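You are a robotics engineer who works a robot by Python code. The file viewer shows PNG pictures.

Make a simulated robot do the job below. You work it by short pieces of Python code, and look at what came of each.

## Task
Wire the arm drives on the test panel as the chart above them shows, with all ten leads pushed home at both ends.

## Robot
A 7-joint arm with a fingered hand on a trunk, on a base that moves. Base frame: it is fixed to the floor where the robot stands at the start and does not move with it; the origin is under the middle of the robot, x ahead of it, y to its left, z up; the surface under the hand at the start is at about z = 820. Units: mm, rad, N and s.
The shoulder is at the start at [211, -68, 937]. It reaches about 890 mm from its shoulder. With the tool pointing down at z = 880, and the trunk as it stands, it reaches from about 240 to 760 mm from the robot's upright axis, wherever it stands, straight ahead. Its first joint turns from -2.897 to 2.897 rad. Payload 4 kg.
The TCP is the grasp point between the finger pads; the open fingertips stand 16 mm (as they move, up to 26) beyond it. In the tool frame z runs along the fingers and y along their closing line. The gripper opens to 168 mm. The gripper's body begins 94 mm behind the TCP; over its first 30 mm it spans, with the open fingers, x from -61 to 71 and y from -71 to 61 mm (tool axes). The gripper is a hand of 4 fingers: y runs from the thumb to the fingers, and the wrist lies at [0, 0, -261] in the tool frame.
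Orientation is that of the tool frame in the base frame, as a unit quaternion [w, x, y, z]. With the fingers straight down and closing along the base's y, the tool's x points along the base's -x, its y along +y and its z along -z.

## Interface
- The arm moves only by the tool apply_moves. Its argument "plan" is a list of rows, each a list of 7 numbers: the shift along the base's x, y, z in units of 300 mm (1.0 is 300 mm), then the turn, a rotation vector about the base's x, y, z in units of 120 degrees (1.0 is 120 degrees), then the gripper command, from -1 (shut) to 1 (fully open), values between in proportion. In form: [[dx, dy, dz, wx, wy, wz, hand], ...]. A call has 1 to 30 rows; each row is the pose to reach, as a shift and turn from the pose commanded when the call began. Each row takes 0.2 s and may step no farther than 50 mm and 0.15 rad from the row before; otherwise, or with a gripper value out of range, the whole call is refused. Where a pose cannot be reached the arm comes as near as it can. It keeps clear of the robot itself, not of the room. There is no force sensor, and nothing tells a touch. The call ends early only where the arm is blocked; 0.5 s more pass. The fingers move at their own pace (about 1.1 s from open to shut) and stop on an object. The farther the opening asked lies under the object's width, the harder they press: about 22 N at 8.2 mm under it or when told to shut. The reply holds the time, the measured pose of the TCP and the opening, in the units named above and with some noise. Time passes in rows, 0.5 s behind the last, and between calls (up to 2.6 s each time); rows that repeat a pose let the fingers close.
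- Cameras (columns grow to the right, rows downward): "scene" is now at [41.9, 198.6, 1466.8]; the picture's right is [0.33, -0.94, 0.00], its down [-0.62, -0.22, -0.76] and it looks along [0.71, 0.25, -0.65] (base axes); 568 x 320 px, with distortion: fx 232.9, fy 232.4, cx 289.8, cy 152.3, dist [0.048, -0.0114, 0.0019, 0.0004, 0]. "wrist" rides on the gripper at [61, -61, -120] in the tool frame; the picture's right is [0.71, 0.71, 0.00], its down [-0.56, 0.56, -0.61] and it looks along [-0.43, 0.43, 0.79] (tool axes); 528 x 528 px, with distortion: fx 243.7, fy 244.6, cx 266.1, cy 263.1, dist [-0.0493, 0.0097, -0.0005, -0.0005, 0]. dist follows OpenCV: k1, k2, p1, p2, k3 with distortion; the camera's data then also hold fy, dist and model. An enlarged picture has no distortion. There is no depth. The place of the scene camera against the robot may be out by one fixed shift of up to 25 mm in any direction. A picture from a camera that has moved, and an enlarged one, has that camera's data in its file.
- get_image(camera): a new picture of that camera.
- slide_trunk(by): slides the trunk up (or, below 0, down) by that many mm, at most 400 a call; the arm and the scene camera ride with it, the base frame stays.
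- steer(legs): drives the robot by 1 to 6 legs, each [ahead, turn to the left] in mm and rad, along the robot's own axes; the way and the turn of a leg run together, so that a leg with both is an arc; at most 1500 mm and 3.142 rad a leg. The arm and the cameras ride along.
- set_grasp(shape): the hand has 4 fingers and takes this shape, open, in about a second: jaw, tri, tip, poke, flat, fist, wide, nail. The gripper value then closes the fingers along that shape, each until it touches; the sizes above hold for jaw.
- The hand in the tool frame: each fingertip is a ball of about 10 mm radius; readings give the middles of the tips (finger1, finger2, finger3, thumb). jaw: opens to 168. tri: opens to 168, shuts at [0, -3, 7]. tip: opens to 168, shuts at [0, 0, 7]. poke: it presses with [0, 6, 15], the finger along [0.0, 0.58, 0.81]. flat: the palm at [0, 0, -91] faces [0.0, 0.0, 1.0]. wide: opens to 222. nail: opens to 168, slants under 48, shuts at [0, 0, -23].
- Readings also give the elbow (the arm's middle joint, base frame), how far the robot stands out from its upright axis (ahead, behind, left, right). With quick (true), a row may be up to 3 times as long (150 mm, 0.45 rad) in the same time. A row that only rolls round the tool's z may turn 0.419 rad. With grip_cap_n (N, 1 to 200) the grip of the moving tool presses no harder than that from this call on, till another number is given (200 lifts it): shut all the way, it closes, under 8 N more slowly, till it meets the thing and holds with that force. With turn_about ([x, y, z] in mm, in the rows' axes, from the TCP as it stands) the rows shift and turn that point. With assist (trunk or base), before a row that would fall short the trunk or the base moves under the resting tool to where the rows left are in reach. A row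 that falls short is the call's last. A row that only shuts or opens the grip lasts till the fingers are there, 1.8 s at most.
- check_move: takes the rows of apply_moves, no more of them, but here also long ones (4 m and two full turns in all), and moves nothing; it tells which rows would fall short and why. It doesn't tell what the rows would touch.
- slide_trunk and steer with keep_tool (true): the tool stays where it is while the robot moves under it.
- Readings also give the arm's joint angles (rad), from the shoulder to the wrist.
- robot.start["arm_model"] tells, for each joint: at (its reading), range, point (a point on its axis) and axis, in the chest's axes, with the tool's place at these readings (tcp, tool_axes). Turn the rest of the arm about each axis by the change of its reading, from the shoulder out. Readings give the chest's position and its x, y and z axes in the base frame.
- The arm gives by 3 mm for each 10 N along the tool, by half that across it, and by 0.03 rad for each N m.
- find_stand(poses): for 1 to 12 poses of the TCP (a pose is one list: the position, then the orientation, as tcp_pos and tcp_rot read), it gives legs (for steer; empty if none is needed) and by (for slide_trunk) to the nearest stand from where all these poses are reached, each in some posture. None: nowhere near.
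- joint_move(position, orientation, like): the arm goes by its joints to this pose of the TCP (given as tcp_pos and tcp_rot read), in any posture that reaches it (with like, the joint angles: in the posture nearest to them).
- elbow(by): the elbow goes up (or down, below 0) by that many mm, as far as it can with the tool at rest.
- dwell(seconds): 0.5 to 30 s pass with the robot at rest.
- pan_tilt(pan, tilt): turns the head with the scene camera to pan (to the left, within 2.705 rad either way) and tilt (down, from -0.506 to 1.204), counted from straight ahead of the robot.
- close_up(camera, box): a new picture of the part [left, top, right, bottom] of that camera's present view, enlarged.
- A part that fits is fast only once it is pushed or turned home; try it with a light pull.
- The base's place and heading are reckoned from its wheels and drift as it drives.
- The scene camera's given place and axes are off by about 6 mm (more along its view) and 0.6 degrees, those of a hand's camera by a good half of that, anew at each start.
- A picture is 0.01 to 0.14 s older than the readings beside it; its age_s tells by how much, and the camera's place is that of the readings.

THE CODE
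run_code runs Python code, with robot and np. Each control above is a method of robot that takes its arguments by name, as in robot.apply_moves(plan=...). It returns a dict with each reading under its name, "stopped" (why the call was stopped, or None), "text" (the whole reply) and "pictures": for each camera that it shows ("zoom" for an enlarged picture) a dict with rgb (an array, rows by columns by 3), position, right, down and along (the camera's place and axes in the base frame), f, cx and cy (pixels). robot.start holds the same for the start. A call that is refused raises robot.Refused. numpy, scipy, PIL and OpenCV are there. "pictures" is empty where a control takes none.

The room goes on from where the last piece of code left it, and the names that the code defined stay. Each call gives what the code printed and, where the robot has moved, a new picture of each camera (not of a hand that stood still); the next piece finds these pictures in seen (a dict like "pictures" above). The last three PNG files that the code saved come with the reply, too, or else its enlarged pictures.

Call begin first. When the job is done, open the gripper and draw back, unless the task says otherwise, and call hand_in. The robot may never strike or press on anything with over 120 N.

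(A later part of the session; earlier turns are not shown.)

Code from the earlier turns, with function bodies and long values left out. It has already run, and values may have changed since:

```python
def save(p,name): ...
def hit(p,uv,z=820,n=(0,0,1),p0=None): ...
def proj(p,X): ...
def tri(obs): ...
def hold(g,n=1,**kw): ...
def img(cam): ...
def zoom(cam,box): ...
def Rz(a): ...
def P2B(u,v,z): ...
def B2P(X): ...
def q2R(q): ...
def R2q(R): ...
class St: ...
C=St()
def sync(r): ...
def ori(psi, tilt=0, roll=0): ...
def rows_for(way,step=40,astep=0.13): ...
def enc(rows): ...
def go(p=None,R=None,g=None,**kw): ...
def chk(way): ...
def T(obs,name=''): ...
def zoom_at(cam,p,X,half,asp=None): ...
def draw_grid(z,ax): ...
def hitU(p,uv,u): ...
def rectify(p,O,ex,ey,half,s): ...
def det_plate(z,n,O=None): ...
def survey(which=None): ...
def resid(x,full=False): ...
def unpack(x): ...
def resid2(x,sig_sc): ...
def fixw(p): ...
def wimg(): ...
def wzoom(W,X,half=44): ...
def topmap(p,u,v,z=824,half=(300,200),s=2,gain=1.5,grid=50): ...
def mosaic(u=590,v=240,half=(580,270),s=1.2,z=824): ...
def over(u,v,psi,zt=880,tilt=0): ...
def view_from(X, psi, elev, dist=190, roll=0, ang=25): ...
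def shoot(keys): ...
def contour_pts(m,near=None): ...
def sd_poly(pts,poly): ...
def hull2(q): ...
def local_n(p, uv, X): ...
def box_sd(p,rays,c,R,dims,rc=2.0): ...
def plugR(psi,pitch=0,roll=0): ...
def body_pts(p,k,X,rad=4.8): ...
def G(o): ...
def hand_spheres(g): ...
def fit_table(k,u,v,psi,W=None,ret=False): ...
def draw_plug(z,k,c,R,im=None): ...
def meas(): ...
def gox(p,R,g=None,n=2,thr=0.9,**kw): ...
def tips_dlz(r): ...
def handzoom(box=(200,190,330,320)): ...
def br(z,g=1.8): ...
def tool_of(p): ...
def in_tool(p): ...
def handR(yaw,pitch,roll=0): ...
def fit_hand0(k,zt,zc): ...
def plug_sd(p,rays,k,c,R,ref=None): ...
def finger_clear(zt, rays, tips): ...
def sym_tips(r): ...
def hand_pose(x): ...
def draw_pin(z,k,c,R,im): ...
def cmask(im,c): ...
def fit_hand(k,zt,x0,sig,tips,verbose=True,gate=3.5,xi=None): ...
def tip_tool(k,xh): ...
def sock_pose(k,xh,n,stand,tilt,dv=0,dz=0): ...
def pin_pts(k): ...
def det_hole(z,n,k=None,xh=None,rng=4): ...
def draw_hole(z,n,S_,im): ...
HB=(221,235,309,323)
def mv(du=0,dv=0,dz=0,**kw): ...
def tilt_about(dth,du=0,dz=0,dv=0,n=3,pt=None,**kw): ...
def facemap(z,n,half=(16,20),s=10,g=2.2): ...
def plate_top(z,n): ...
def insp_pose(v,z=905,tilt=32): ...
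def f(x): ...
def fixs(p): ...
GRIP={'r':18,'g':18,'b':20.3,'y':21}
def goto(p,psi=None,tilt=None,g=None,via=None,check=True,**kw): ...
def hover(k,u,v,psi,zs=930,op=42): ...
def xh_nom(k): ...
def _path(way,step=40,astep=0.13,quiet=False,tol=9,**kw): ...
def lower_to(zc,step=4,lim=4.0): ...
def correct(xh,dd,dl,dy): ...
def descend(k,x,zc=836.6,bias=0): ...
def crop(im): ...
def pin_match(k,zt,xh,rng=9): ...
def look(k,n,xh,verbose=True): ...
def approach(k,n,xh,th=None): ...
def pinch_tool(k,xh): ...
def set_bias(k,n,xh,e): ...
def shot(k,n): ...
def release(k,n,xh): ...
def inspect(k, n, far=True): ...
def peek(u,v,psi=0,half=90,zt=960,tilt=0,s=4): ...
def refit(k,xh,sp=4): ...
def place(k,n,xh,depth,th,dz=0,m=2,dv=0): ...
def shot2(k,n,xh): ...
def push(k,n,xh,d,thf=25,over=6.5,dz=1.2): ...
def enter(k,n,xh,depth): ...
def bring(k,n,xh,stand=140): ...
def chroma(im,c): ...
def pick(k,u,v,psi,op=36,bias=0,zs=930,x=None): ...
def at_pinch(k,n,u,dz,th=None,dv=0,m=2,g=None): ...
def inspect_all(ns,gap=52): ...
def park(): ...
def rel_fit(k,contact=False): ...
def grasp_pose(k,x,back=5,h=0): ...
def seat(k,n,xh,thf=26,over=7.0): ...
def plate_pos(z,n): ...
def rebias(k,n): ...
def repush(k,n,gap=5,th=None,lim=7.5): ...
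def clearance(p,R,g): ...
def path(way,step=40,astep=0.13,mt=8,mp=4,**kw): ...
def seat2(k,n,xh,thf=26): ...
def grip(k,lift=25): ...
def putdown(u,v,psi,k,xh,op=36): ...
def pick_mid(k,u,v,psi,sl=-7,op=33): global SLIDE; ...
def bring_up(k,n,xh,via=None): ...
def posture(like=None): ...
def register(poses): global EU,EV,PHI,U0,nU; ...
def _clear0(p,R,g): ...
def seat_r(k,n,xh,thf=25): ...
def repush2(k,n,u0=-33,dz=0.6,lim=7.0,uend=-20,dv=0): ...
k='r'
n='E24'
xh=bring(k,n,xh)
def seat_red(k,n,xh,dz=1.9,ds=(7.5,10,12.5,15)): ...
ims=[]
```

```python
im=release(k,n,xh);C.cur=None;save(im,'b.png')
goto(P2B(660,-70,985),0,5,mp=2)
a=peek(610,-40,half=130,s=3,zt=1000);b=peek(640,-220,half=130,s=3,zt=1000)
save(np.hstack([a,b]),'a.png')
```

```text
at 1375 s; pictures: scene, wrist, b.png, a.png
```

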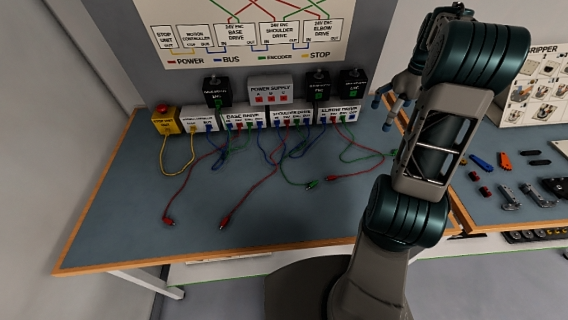

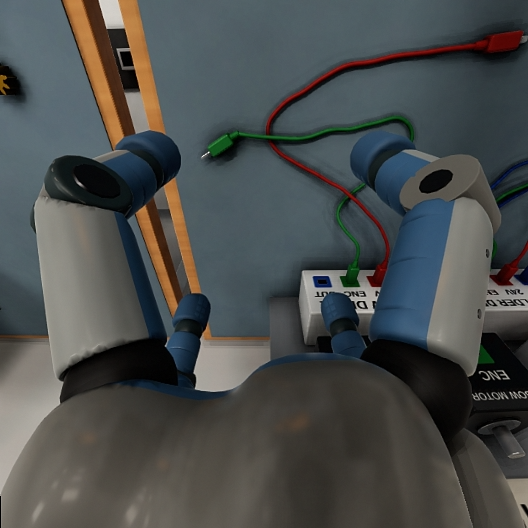

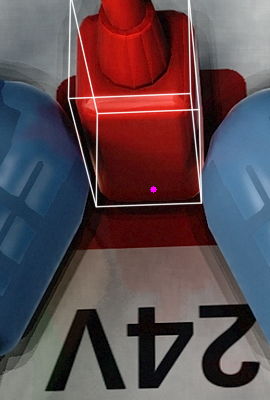

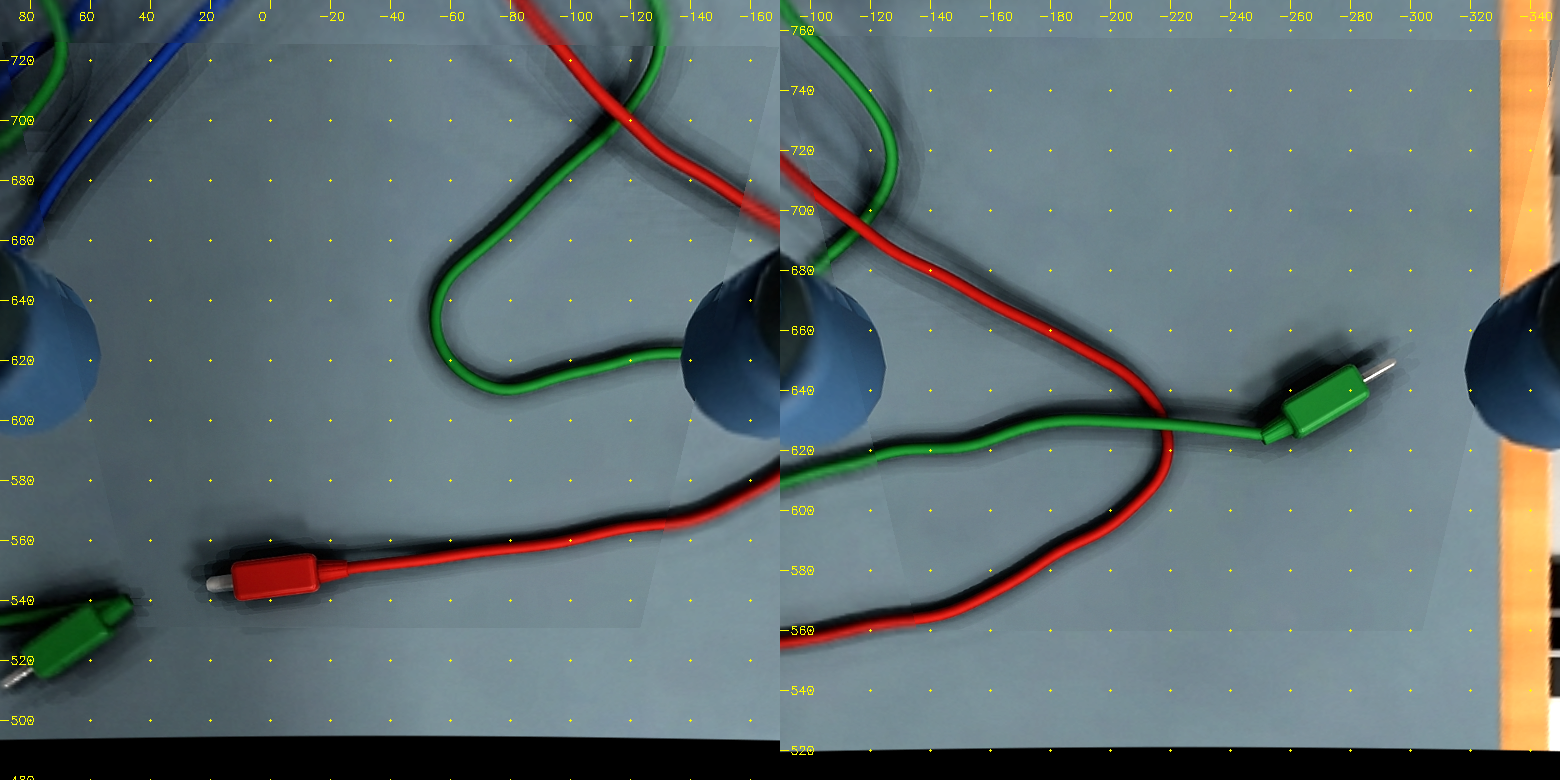

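```python
k='g';xh=pick_mid(k,636,-272,-61);a=crop(br(handzoom(HB)));print(xh)
putdown(628,-274,-88,k,xh);x=fit_table(k,628,-274,-88);save(np.hstack([a,crop(C.dbg)]),'a.png')
```

```text
plug g [ 637.81 -270.4   -59.94] inl 0.92
hand [14.04  0.19 11.45 -0.14  0.    0.03] n 332 inl 0.78 tip [42.04  0.12 11.44]
tcp z 838.9 [7.2 6.9 7.2 7.3]
[12.04  0.19 11.45 -0.14  0.    0.03]
plug g [ 626.82 -277.6  -265.81] inl 0.94
at 1393 s; pictures: scene, wrist, a.png
```

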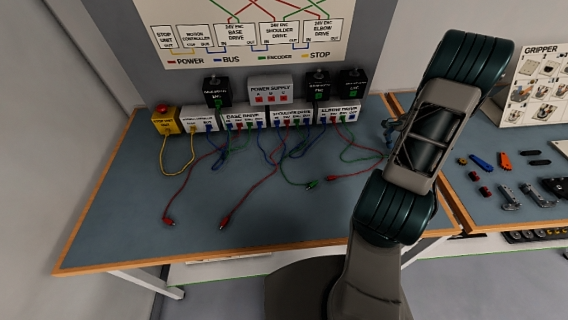

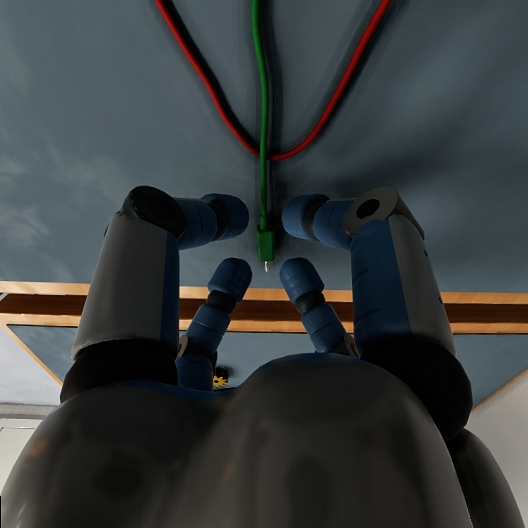

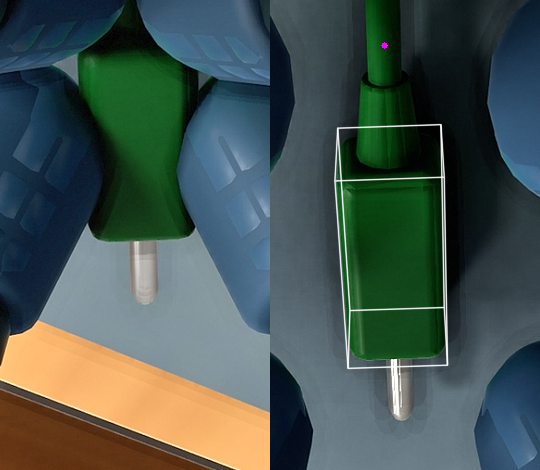

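```python
x=np.array(x);x[2]+=180;print(x);xh=pick(k,0,0,0,x=x);print(xh)
```

```text
[ 626.82 -277.6   -85.81]
hand [24.17 -1.6  11.45 -0.17 -0.   -0.03] n 375 inl 0.85 tip [52.17 -1.68 11.45]
tcp z 837.3 [6.7 6.4 6.  6.7]
[[-13.0, 12.6, 7.1], [13.3, 13.3, 6.8], [14.0, -13.3, 7.6], [-13.1, -12.9, 6.2]]
hand [21.89 -0.63 11.46 -0.3  -0.07  0.05] n 170 inl 0.68 tip [49.89 -0.78 11.5 ]
[21.89 -0.63 11.46 -0.3  -0.07  0.05]
at 1403 s; pictures: scene, wrist, b.png
```

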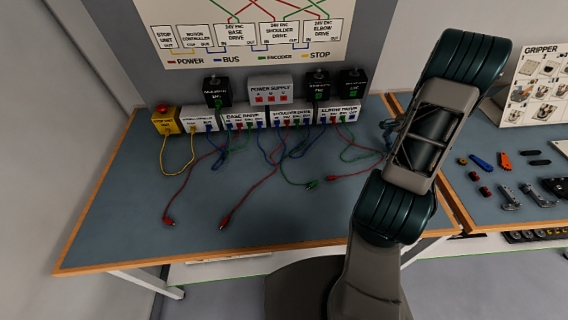

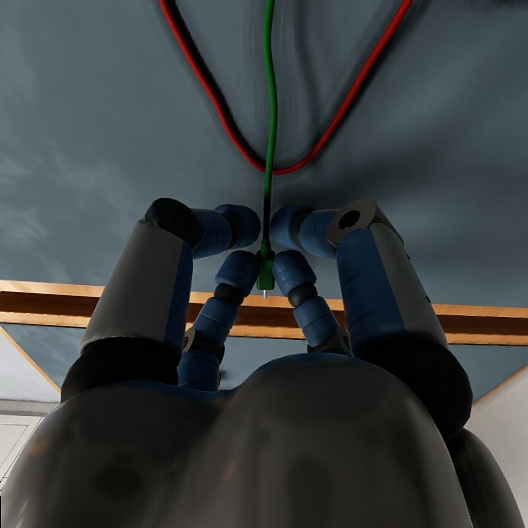

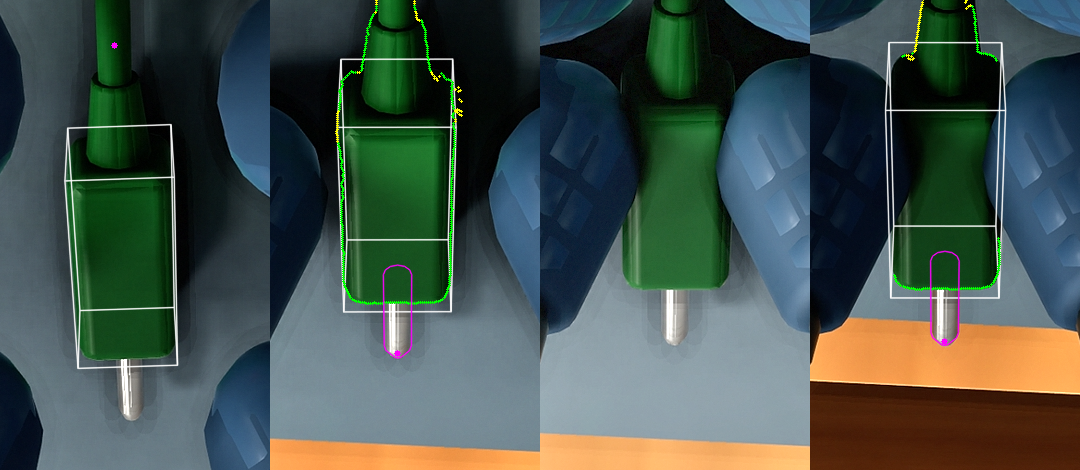

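```python
goto(P2B(625,-225,920),step=15)
n='EM';C.cur=n;xh=bring_up(k,n,xh,via=[(620,-140,960,-50),(615,-50,975,-15)]);save(C.bim,'a.png')
```

```text
refit [21.88 -0.42 11.51 -0.71 -0.36  0.35] shift [0 0] 2.75 tip [49.88 -0.77 11.68]
tip-hole [-14.05  -0.16  -0.62] off [ 0.5  -0.42] r-c [-1.23  0.34 -0.93] sc 51 1.00
tip-hole [-8.64 -0.67  0.99] off [0.42 0.  ] r-c [-0.89 -0.41  0.49] sc 50 1.00
tip-hole [-5.9  -0.93  0.16] off [-0.17  0.25] r-c [-0.5  -1.92  0.72] sc 46 0.90
tip-hole [-3.89  0.34 -0.1 ] off [-0.33  0.33] r-c [ 0.03 -1.75  0.44] sc 47 0.78
tip-hole [-2.87  0.3  -0.32] off [-1.25 -0.42] r-c [-1.53 -2.37  0.12] sc 45 0.75
bias [-0.86 -1.12  0.11]
tip-hole [0.59 0.03 0.47] off [ 0.   -0.25] r-c [-1.13 -1.21  0.49] sc 27 0.64
tip-hole [ 3.74 -0.07 -0.59] off [0.25 1.25] r-c [-1.17 -1.04  0.45] sc 22 0.33
bias [-1.19 -1.21 -0.23]
at 1421 s; pictures: scene, wrist, a.png
```

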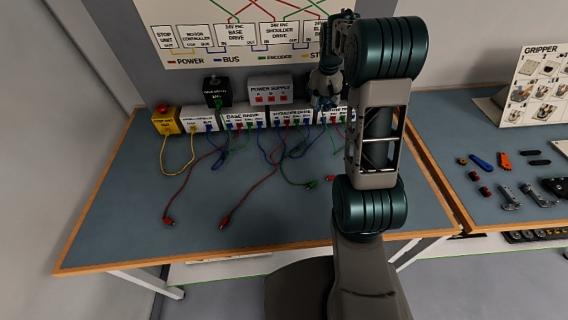

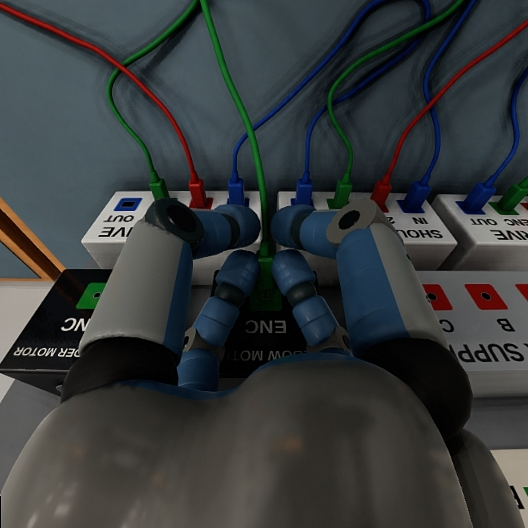

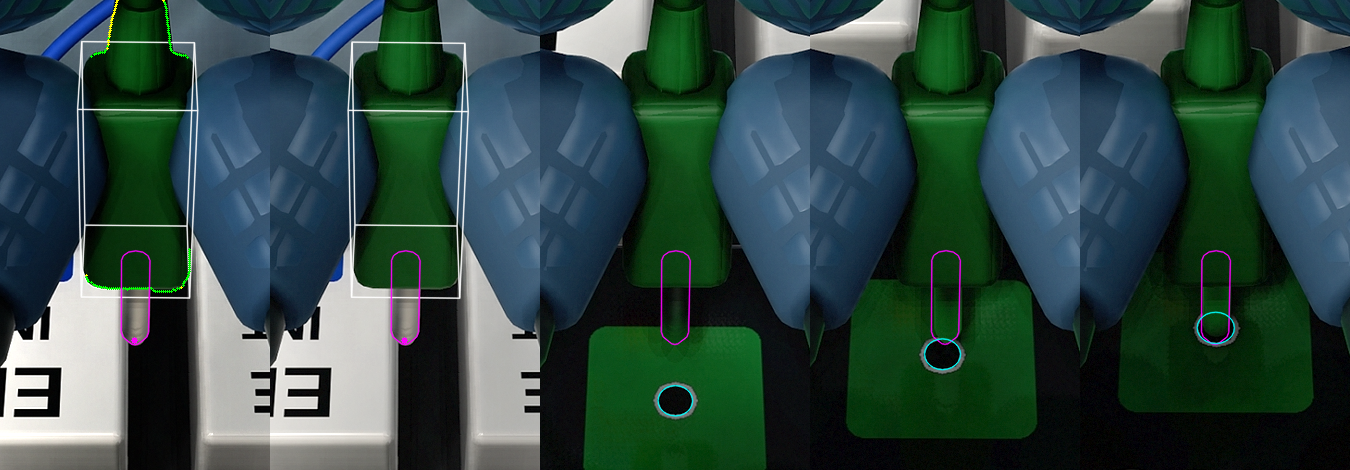

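```python
def seat3(k,n,xh,thf=26):
    d=C.depth+1.5;e=place(k,n,xh,d,thf,0.8,m=8);print('pivot',e);ims=[shot(k,n)]
    ims+=push(k,n,xh,d,thf,-2,0.5);ims.append(shot(k,n))
    return ims
ims=seat3(k,n,xh);save(np.hstack(ims),'a.png')
```

```text
pivot [-0.53 -0.58 -1.22]
neutral [-0.72 -1.61  0.44] 11.0 [-1.9 -0.5 -1.9] 12 [-2.5 -0.2 -2.4]
at 1426 s; pictures: scene, wrist, a.png
```

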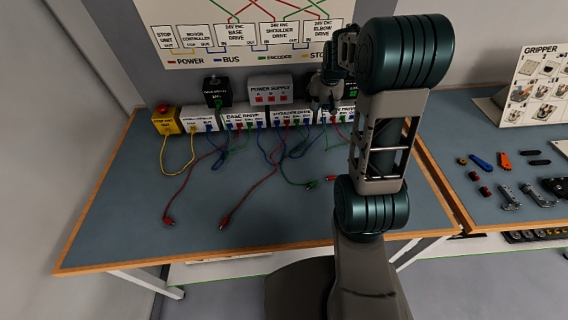

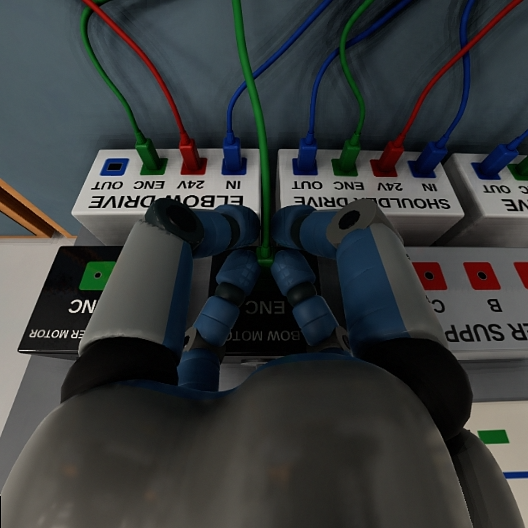

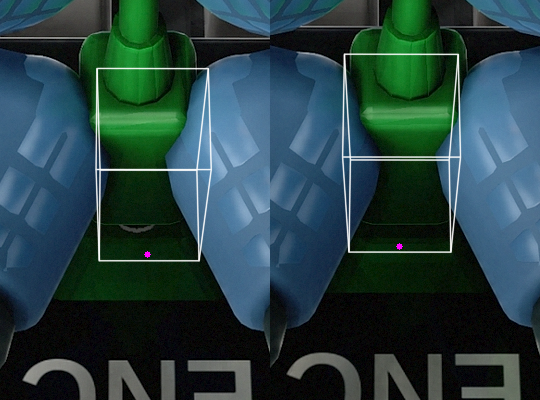

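```python
ims=repush2(k,n,u0=-33.5);save(np.hstack(ims[:1]+ims[-5:]),'a.png')
```

```text
rebias [-0.75 -1.71  0.17] plate 0.58 0.09 0.44 0.59
-31.5 [-0.8  0.7 -1.4] pinch 26.9
-29.0 [-1.9 -0.7 -0.2] pinch 25.8
-26.5 [-3.6 -1.1  0.7] pinch 25.8
-24.0 [-6.4 -0.3  0.4] pinch 25.8
-21.5 [-3.8 -1.5  1.2] pinch 25.8
-20 [-5.  -1.3  1.1] pinch 25.8
at 1441 s; pictures: scene, wrist, a.png
```

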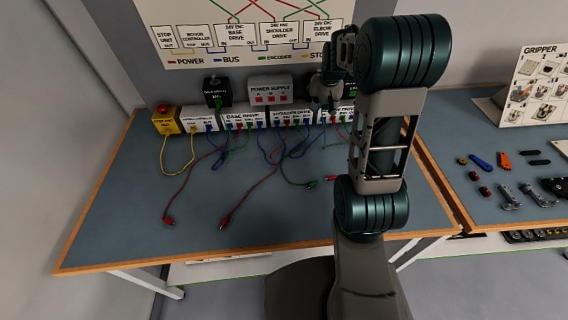

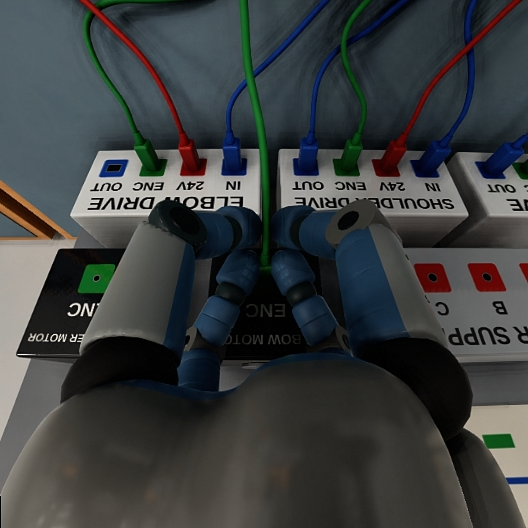

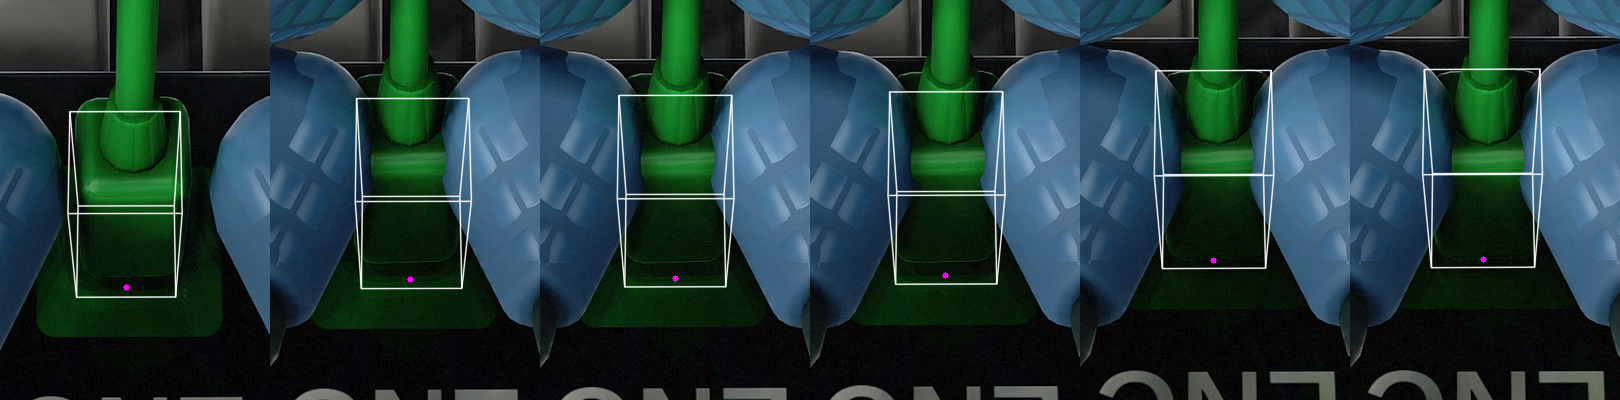

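```python
im=release(k,n,xh);C.cur=None;save(im,'b.png')
goto(P2B(650,10,1080),0,5,mp=2)
a=peek(590,90,half=130,s=3,zt=1010);b=peek(600,-100,half=130,s=3,zt=1010)
save(np.hstack([a,b]),'a.png')
```

```text
at 1450 s; pictures: scene, wrist, b.png, a.png
```

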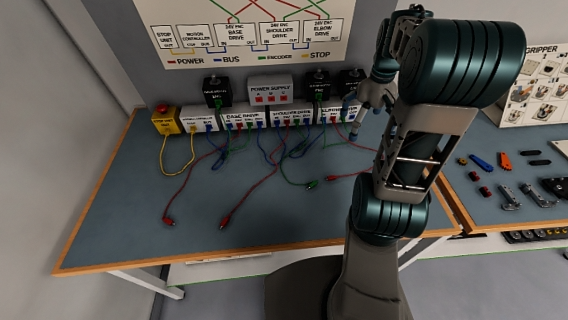

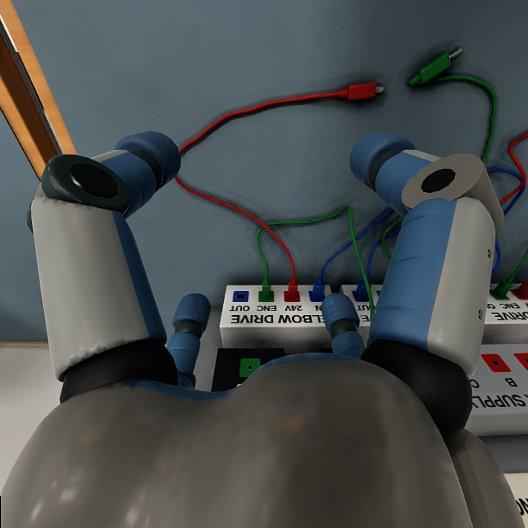

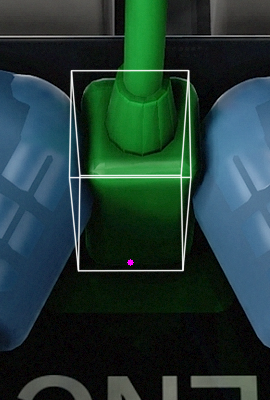

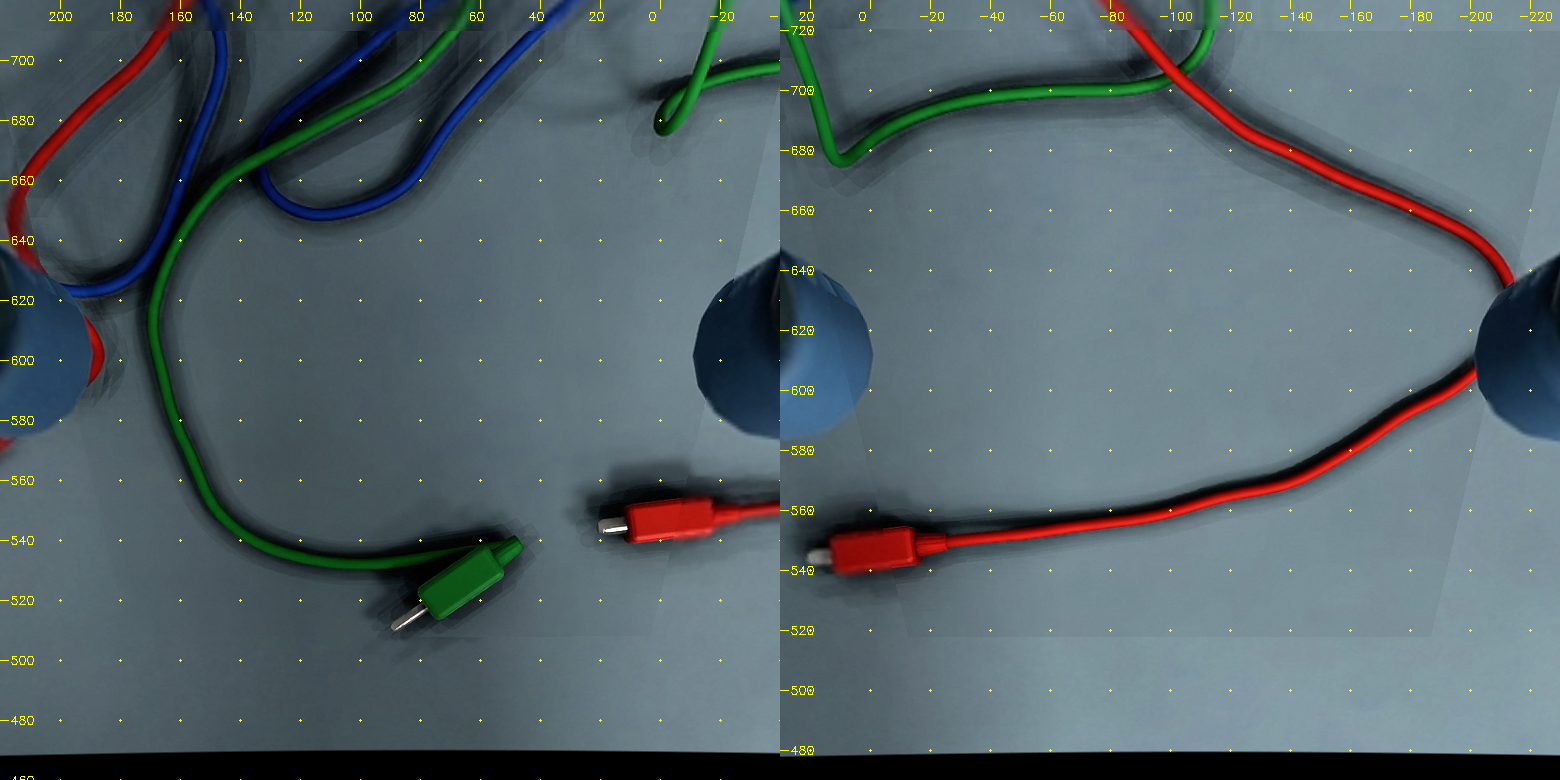

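```python
k='g'
goto(P2B(533,55,960),-56,0,G(40));goto(P2B(533,55,875));robot.dwell(seconds=0.5)
x=fit_table(k,526,66,124); print(x); save(C.dbg,'a.png')
```

```text
plug g [526.79  65.69 123.94] inl 0.71
[526.79  65.69 123.94]
at 1453 s; pictures: scene, wrist, a.png
```

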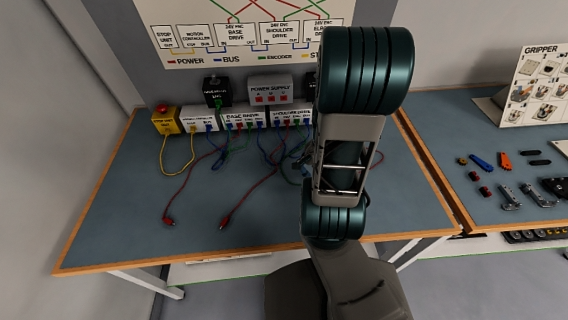

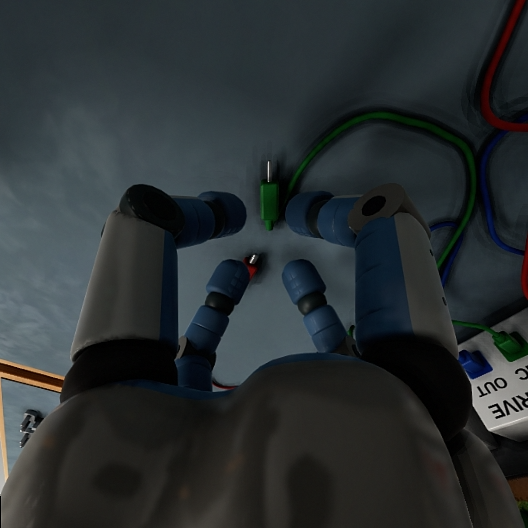

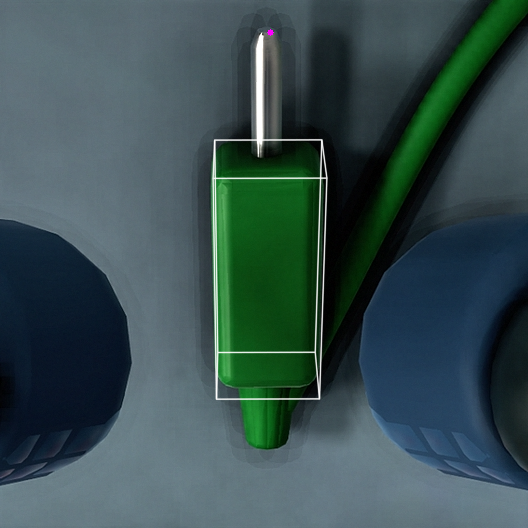

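```python
d_=np.array([np.cos(np.radians(x[2])),np.sin(np.radians(x[2]))]);l_=np.array([d_[1],-d_[0]])
c_=np.array(x[:2])-16.5*d_+1.5*l_;print(c_)
goto(P2B(c_[0],c_[1],858),x[2]-180,0,G(46));robot.dwell(seconds=0.5);a=br(handzoom((206,150,326,270)),1.6)
ok=lower_to(836.8);robot.dwell(seconds=0.5);print(ok,C.last['tcp_pos']);b=br(handzoom((206,150,326,270)),1.6)
save(np.hstack([a,b]),'a.png')
```

```text
[537.25  52.84]
True [488.3, 231.4, 836.9]
at 1459 s; pictures: scene, wrist, a.png
```

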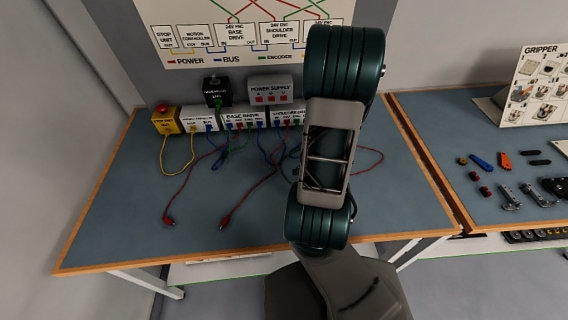

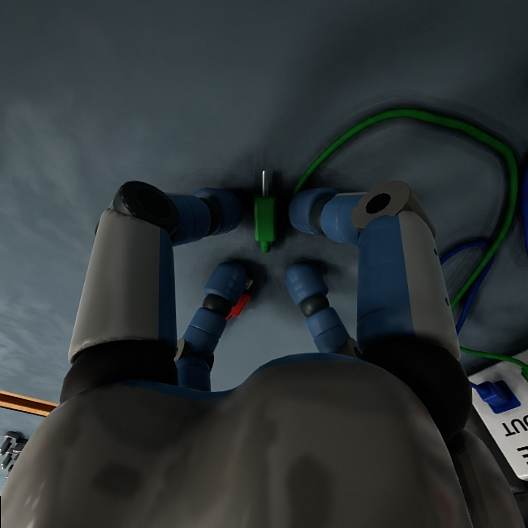

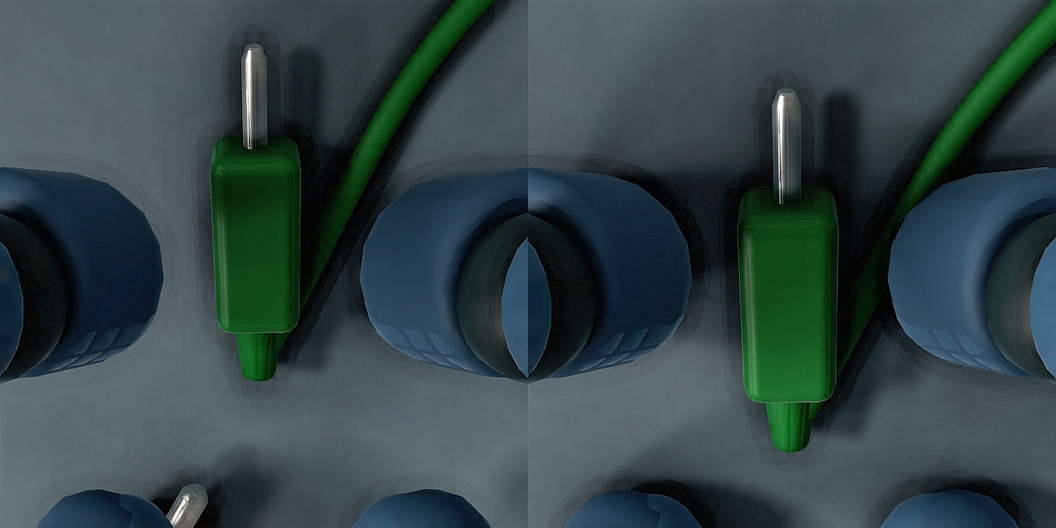

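```python
go(g=G(GRIP[k]),mt=-4,quiet=True);robot.dwell(seconds=0.5);a=br(handzoom((206,170,326,290)),1.6)
go(C.p+[0,0,25],step=8,mt=-4,quiet=True);r=robot.dwell(seconds=0.5);print(tips_dlz(r).round(1));b=br(handzoom((206,170,326,290)),1.6)
save(np.hstack([a,b]),'a.png')
```

```text
[[-14.6  13.9   6.9]
 [  9.8  10.    3.8]
 [ 10.  -10.4   4.1]
 [-12.5 -12.5   6.8]]
at 1462 s; pictures: scene, wrist, a.png
```

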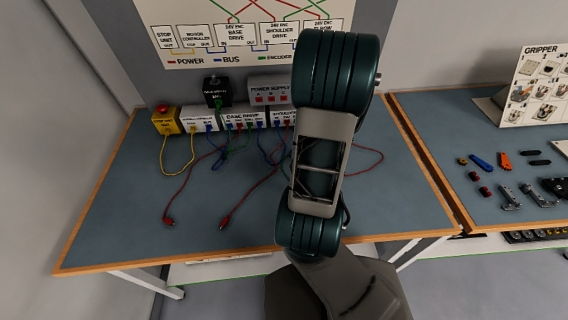

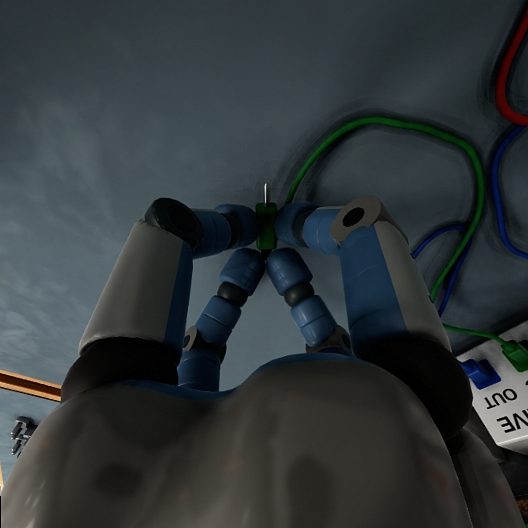

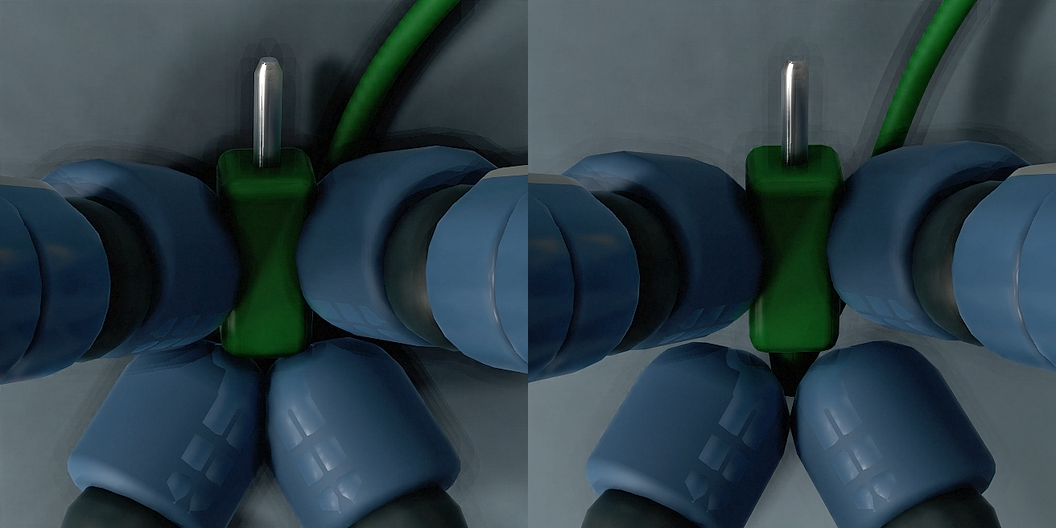

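```python
goto(P2B(505,65,863),75,0,step=15,mt=4);goto(P2B(490,15,858),step=10,mt=4)
goto(np.r_[C.p[:2],848],step=8);lower_to(837.3);go(g=G(38),mt=-4,quiet=True);go(C.p+[0,0,35],step=8,mt=-4,quiet=True);robot.dwell(seconds=0.5)
x=fit_table(k,486.5,1.5,255);print(x);save(C.dbg,'a.png')
```

```text
plug g [485.7   -1.18 248.9 ] inl 0.92
[485.7   -1.18 248.9 ]
at 1474 s; pictures: scene, wrist, a.png
```

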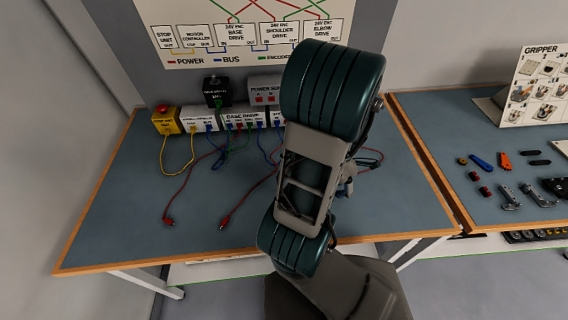

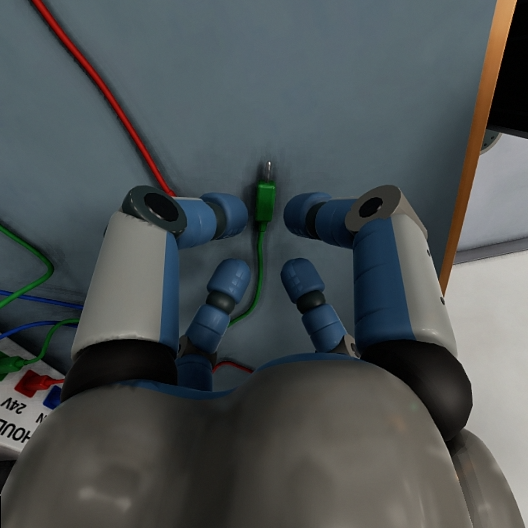

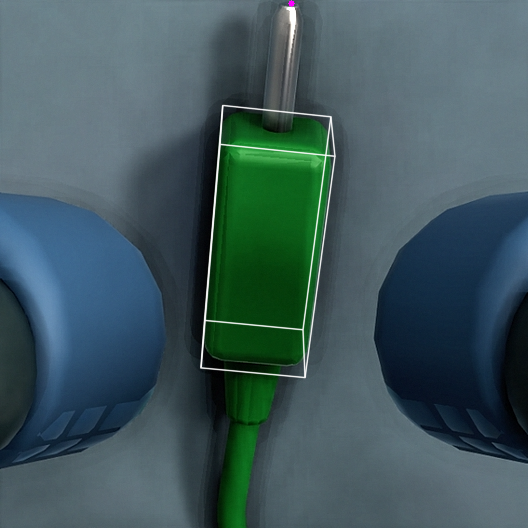

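```python
xh=pick(k,485.7,-1.2,-111.1,op=33);print(xh)
```

```text
Traceback (most recent call last):
  File "code147", line 1, in <module>
    xh=pick(k,485.7,-1.2,-111.1,op=33);print(xh)
  File "code75", line 4, in pick
    x=hover(k,u,v,psi,zs=zs,op=op)
  File "code49", line 20, in hover
    goto(np.r_[p[:2],zs],psi,0,G(op));goto(p);robot.dwell(seconds=0.5)
    ~~~~^^^^^^^^^^^^^^^^^^^^^^^^^^^^^
  File "code49", line 11, in goto
    if not s.startswith('every'): raise RuntimeError(s)
                                  ^^^^^^^^^^^^^^^^^^^^^
RuntimeError: would fall short: row 7 (row 7: joint 4, 7 at its end (1 is at the shoulder); short by 1.0 mm and 2.548 rad; another posture of the arm reaches the last pose; with assist the robot looks for a place from which the rows are in reach)
fingertips at the last pose, as now bent (base frame): [[479.0, 207.0, 923.0], [477.0, 167.0, 923.0], [437.0, 167.0, 923.0], [439.0, 207.0, 923.0]]
at 1475 s; pictures: scene, wrist
```

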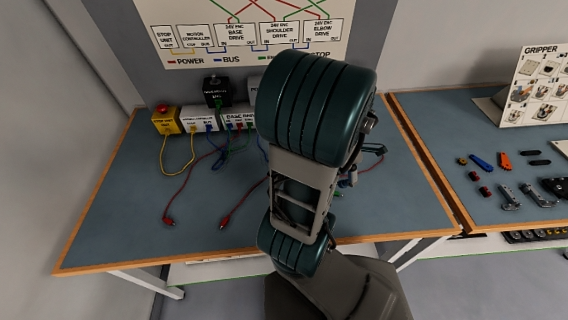

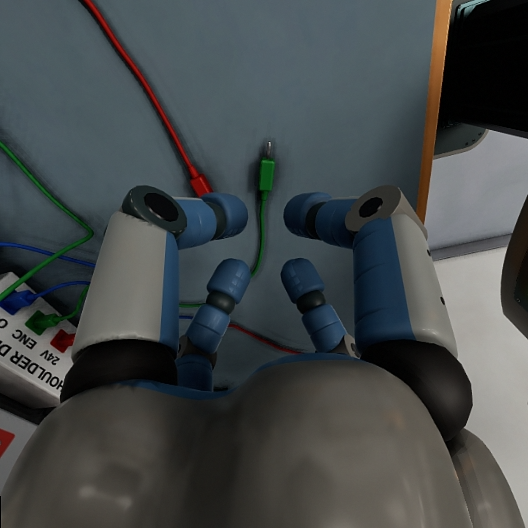

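```python
print(C.last['joint angles'],C.psi)
goto(P2B(510,20,915),-15,0);print(C.last['joint angles'])
xh=pick(k,485.7,-1.2,-111.1,op=33,zs=905);print(xh,C.last['joint angles'])
```

```text
[-0.787, 1.367, -0.026, 2.356, 0.0, 0.806, -2.67] 75
[-0.81, 1.339, 0.086, 2.297, 0.0, 0.764, -1.047]
plug g [ 486.63   -0.78 -110.95] inl 0.92
hand [25.02 -1.57 11.46 -0.   -0.01  0.04] n 304 inl 0.91 tip [53.02 -1.57 11.46]
tcp z 838.4 [6.6 6.1 5.9 5.7]
[[-12.5, 12.9, 5.4], [14.1, 14.2, 7.6], [13.5, -12.9, 6.8], [-12.6, -12.9, 7.2]]
hand [22.12 -0.55 11.46 -0.46 -0.06  0.13] n 177 inl 0.69 tip [50.12 -0.77 11.49]
[22.12 -0.55 11.46 -0.46 -0.06  0.13] [-0.916, 1.47, 0.253, 2.321, 0.0, 0.567, 0.602]
at 1492 s; pictures: scene, wrist, b.png
```

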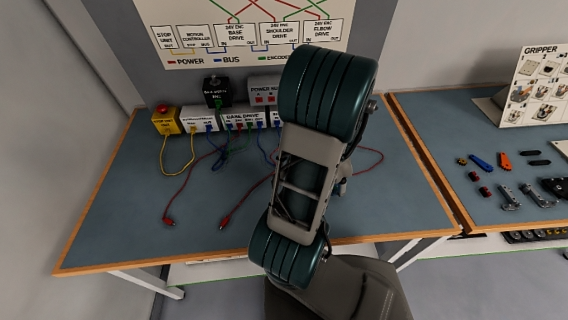

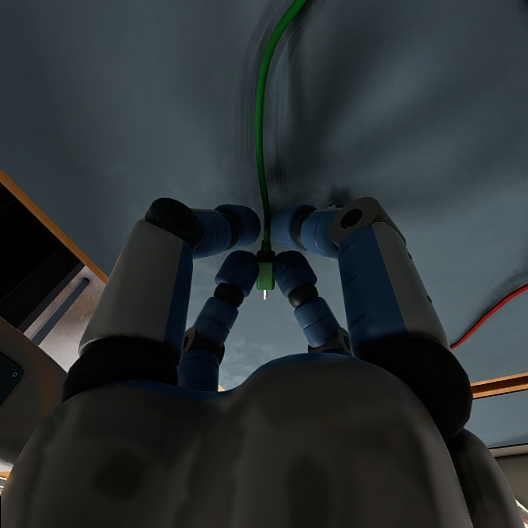

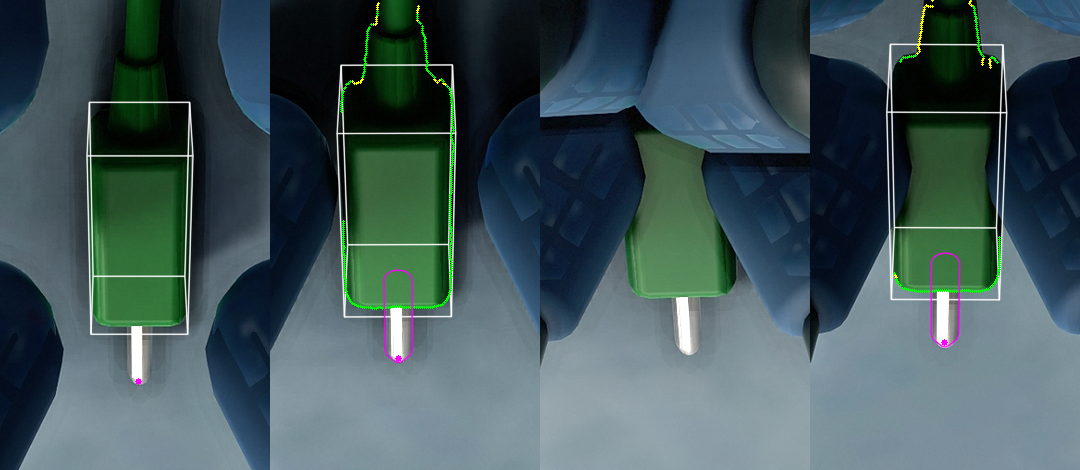

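```python
goto(P2B(525,25,915),-100,step=15)
n='SM';C.cur=n;xh=bring_up(k,n,xh,via=[(570,-10,965,-65),(600,-80,985,-20)]);save(C.bim,'a.png')
```

```text
refit [21.41 -0.34 11.32 -1.06  0.91 -0.17] shift [-2  3] 2.76 tip [49.4  -0.85 10.88]
tip-hole [-14.79  -0.86   1.53] off [ 0.   -1.08] r-c [-2.27 -0.87  0.74] sc 64 1.00
tip-hole [-8.9   0.17 -0.53] off [0.17 0.17] r-c [-1.31 -0.52  0.94] sc 55 1.00
tip-hole [-5.85  0.06  0.08] off [ 0.75 -0.58] r-c [-1.67  0.11  0.58] sc 57 0.90
tip-hole [-3.32 -0.02  0.41] off [-1.17  0.17] r-c [ 0.13 -1.81  1.03] sc 49 0.71
tip-hole [-2.81 -0.13 -1.04] off [0.08 0.92] r-c [ 0.23 -0.69  0.49] sc 47 0.81
tip-hole [-1.29 -1.24  0.01] off [0.17 0.92] r-c [-0.53 -1.86  1.18] sc 45 0.68
tip-hole [-2.71  0.16 -0.52] off [0.33 0.33] r-c [-0.72 -1.54  0.12] sc 48 0.75
tip-hole [-1.1   1.04  0.36] off [ 1.58 -0.42] r-c [-0.98  0.74  0.16] sc 45 0.65
bias [-0.56 -0.84  0.31]
tip-hole [ 0.44 -0.06  0.06] off [ 0.42 -0.75] r-c [-0.47 -0.89 -0.82] sc 43 0.64
tip-hole [ 3.49 -0.44 -0.28] off [0.42 1.92] r-c [-2.07 -1.32  1.63] sc 36 0.28
bias [-1.09 -1.28 -0.14]
at 1515 s; pictures: scene, wrist, a.png
```

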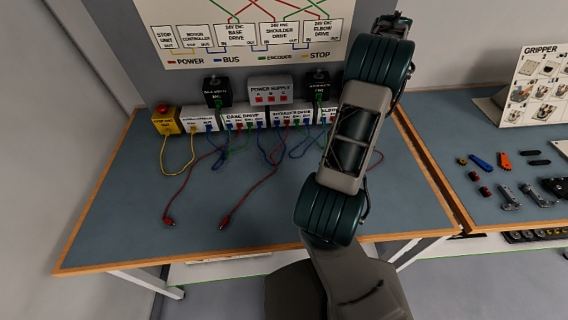

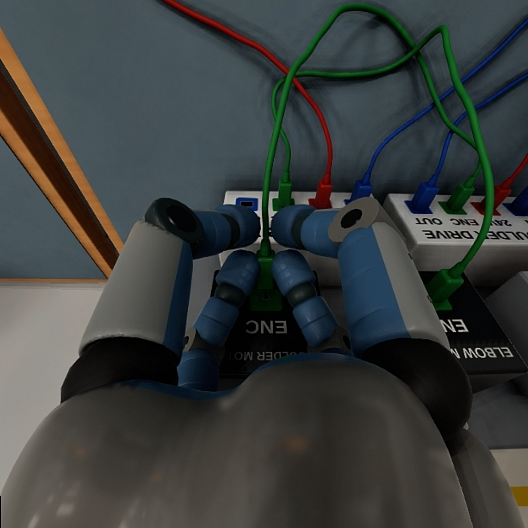

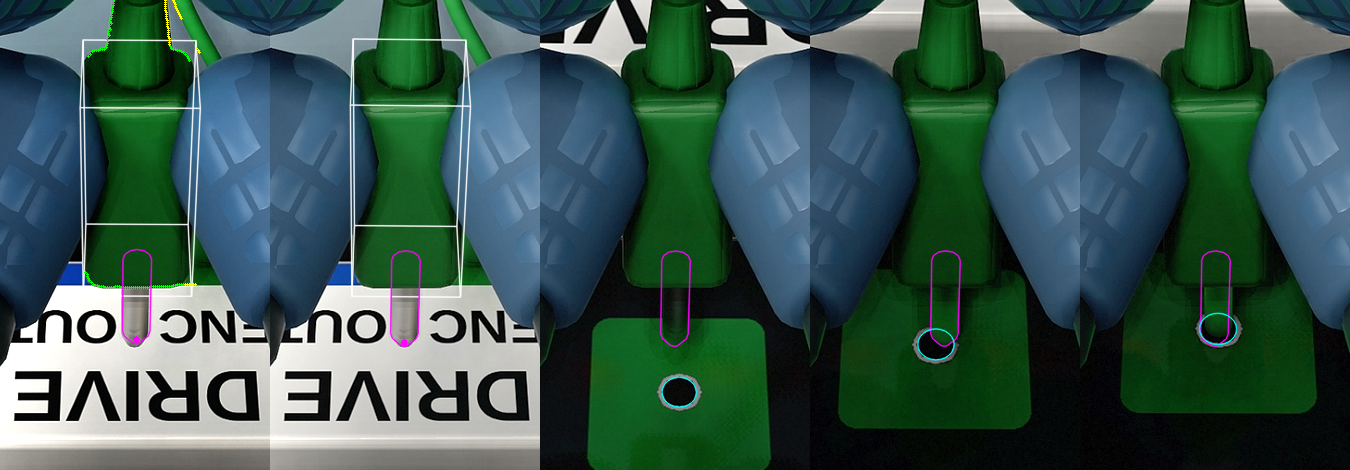

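```python
ims=seat3(k,n,xh);save(np.hstack(ims),'a.png')
```

```text
pivot [-0.37 -1.57 -1.63]
neutral [-0.5  -0.84  0.49] 11.0 [-2.5 -0.8 -0.5] 12 [-2.4 -2.  -1.4]
at 1520 s; pictures: scene, wrist, a.png
```

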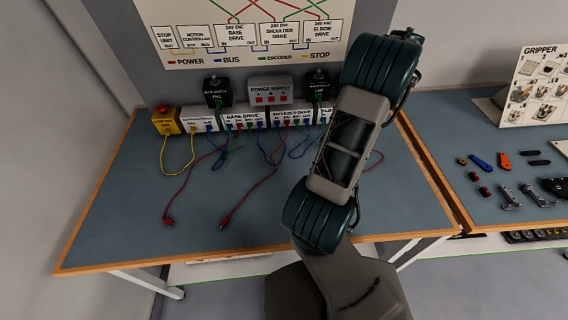

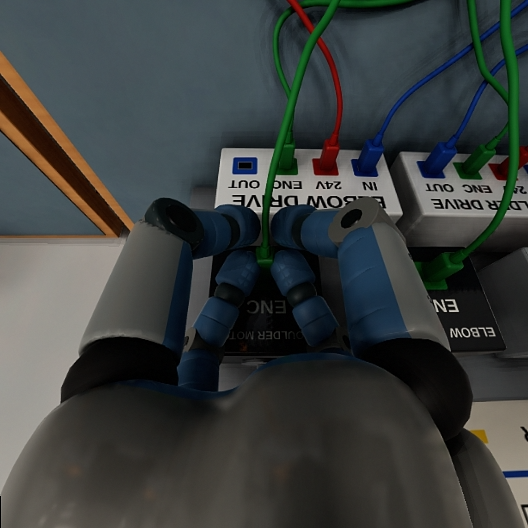

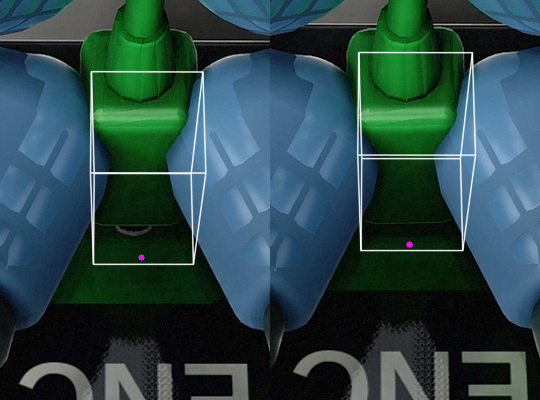

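```python
ims=repush2(k,n,u0=-33.5);save(np.hstack(ims[:1]+ims[-5:]),'a.png')
```

```text
rebias [-0.64 -1.47  0.02] plate 0.25 0.37 0.56 0.4
-31.5 [-0.6 -0.3  0. ] pinch 25.8
-29.0 [-2.5 -0.6 -0.4] pinch 26.5
-26.5 [-0.1 -1.  -0.6] pinch 26.5
-24.0 [-2.3 -0.6  0. ] pinch 25.7
-21.5 [-2.5 -1.6  1.3] pinch 24.8
-20 [-5.1 -1.7 -0.3] pinch 24.8
at 1536 s; pictures: scene, wrist, a.png
```

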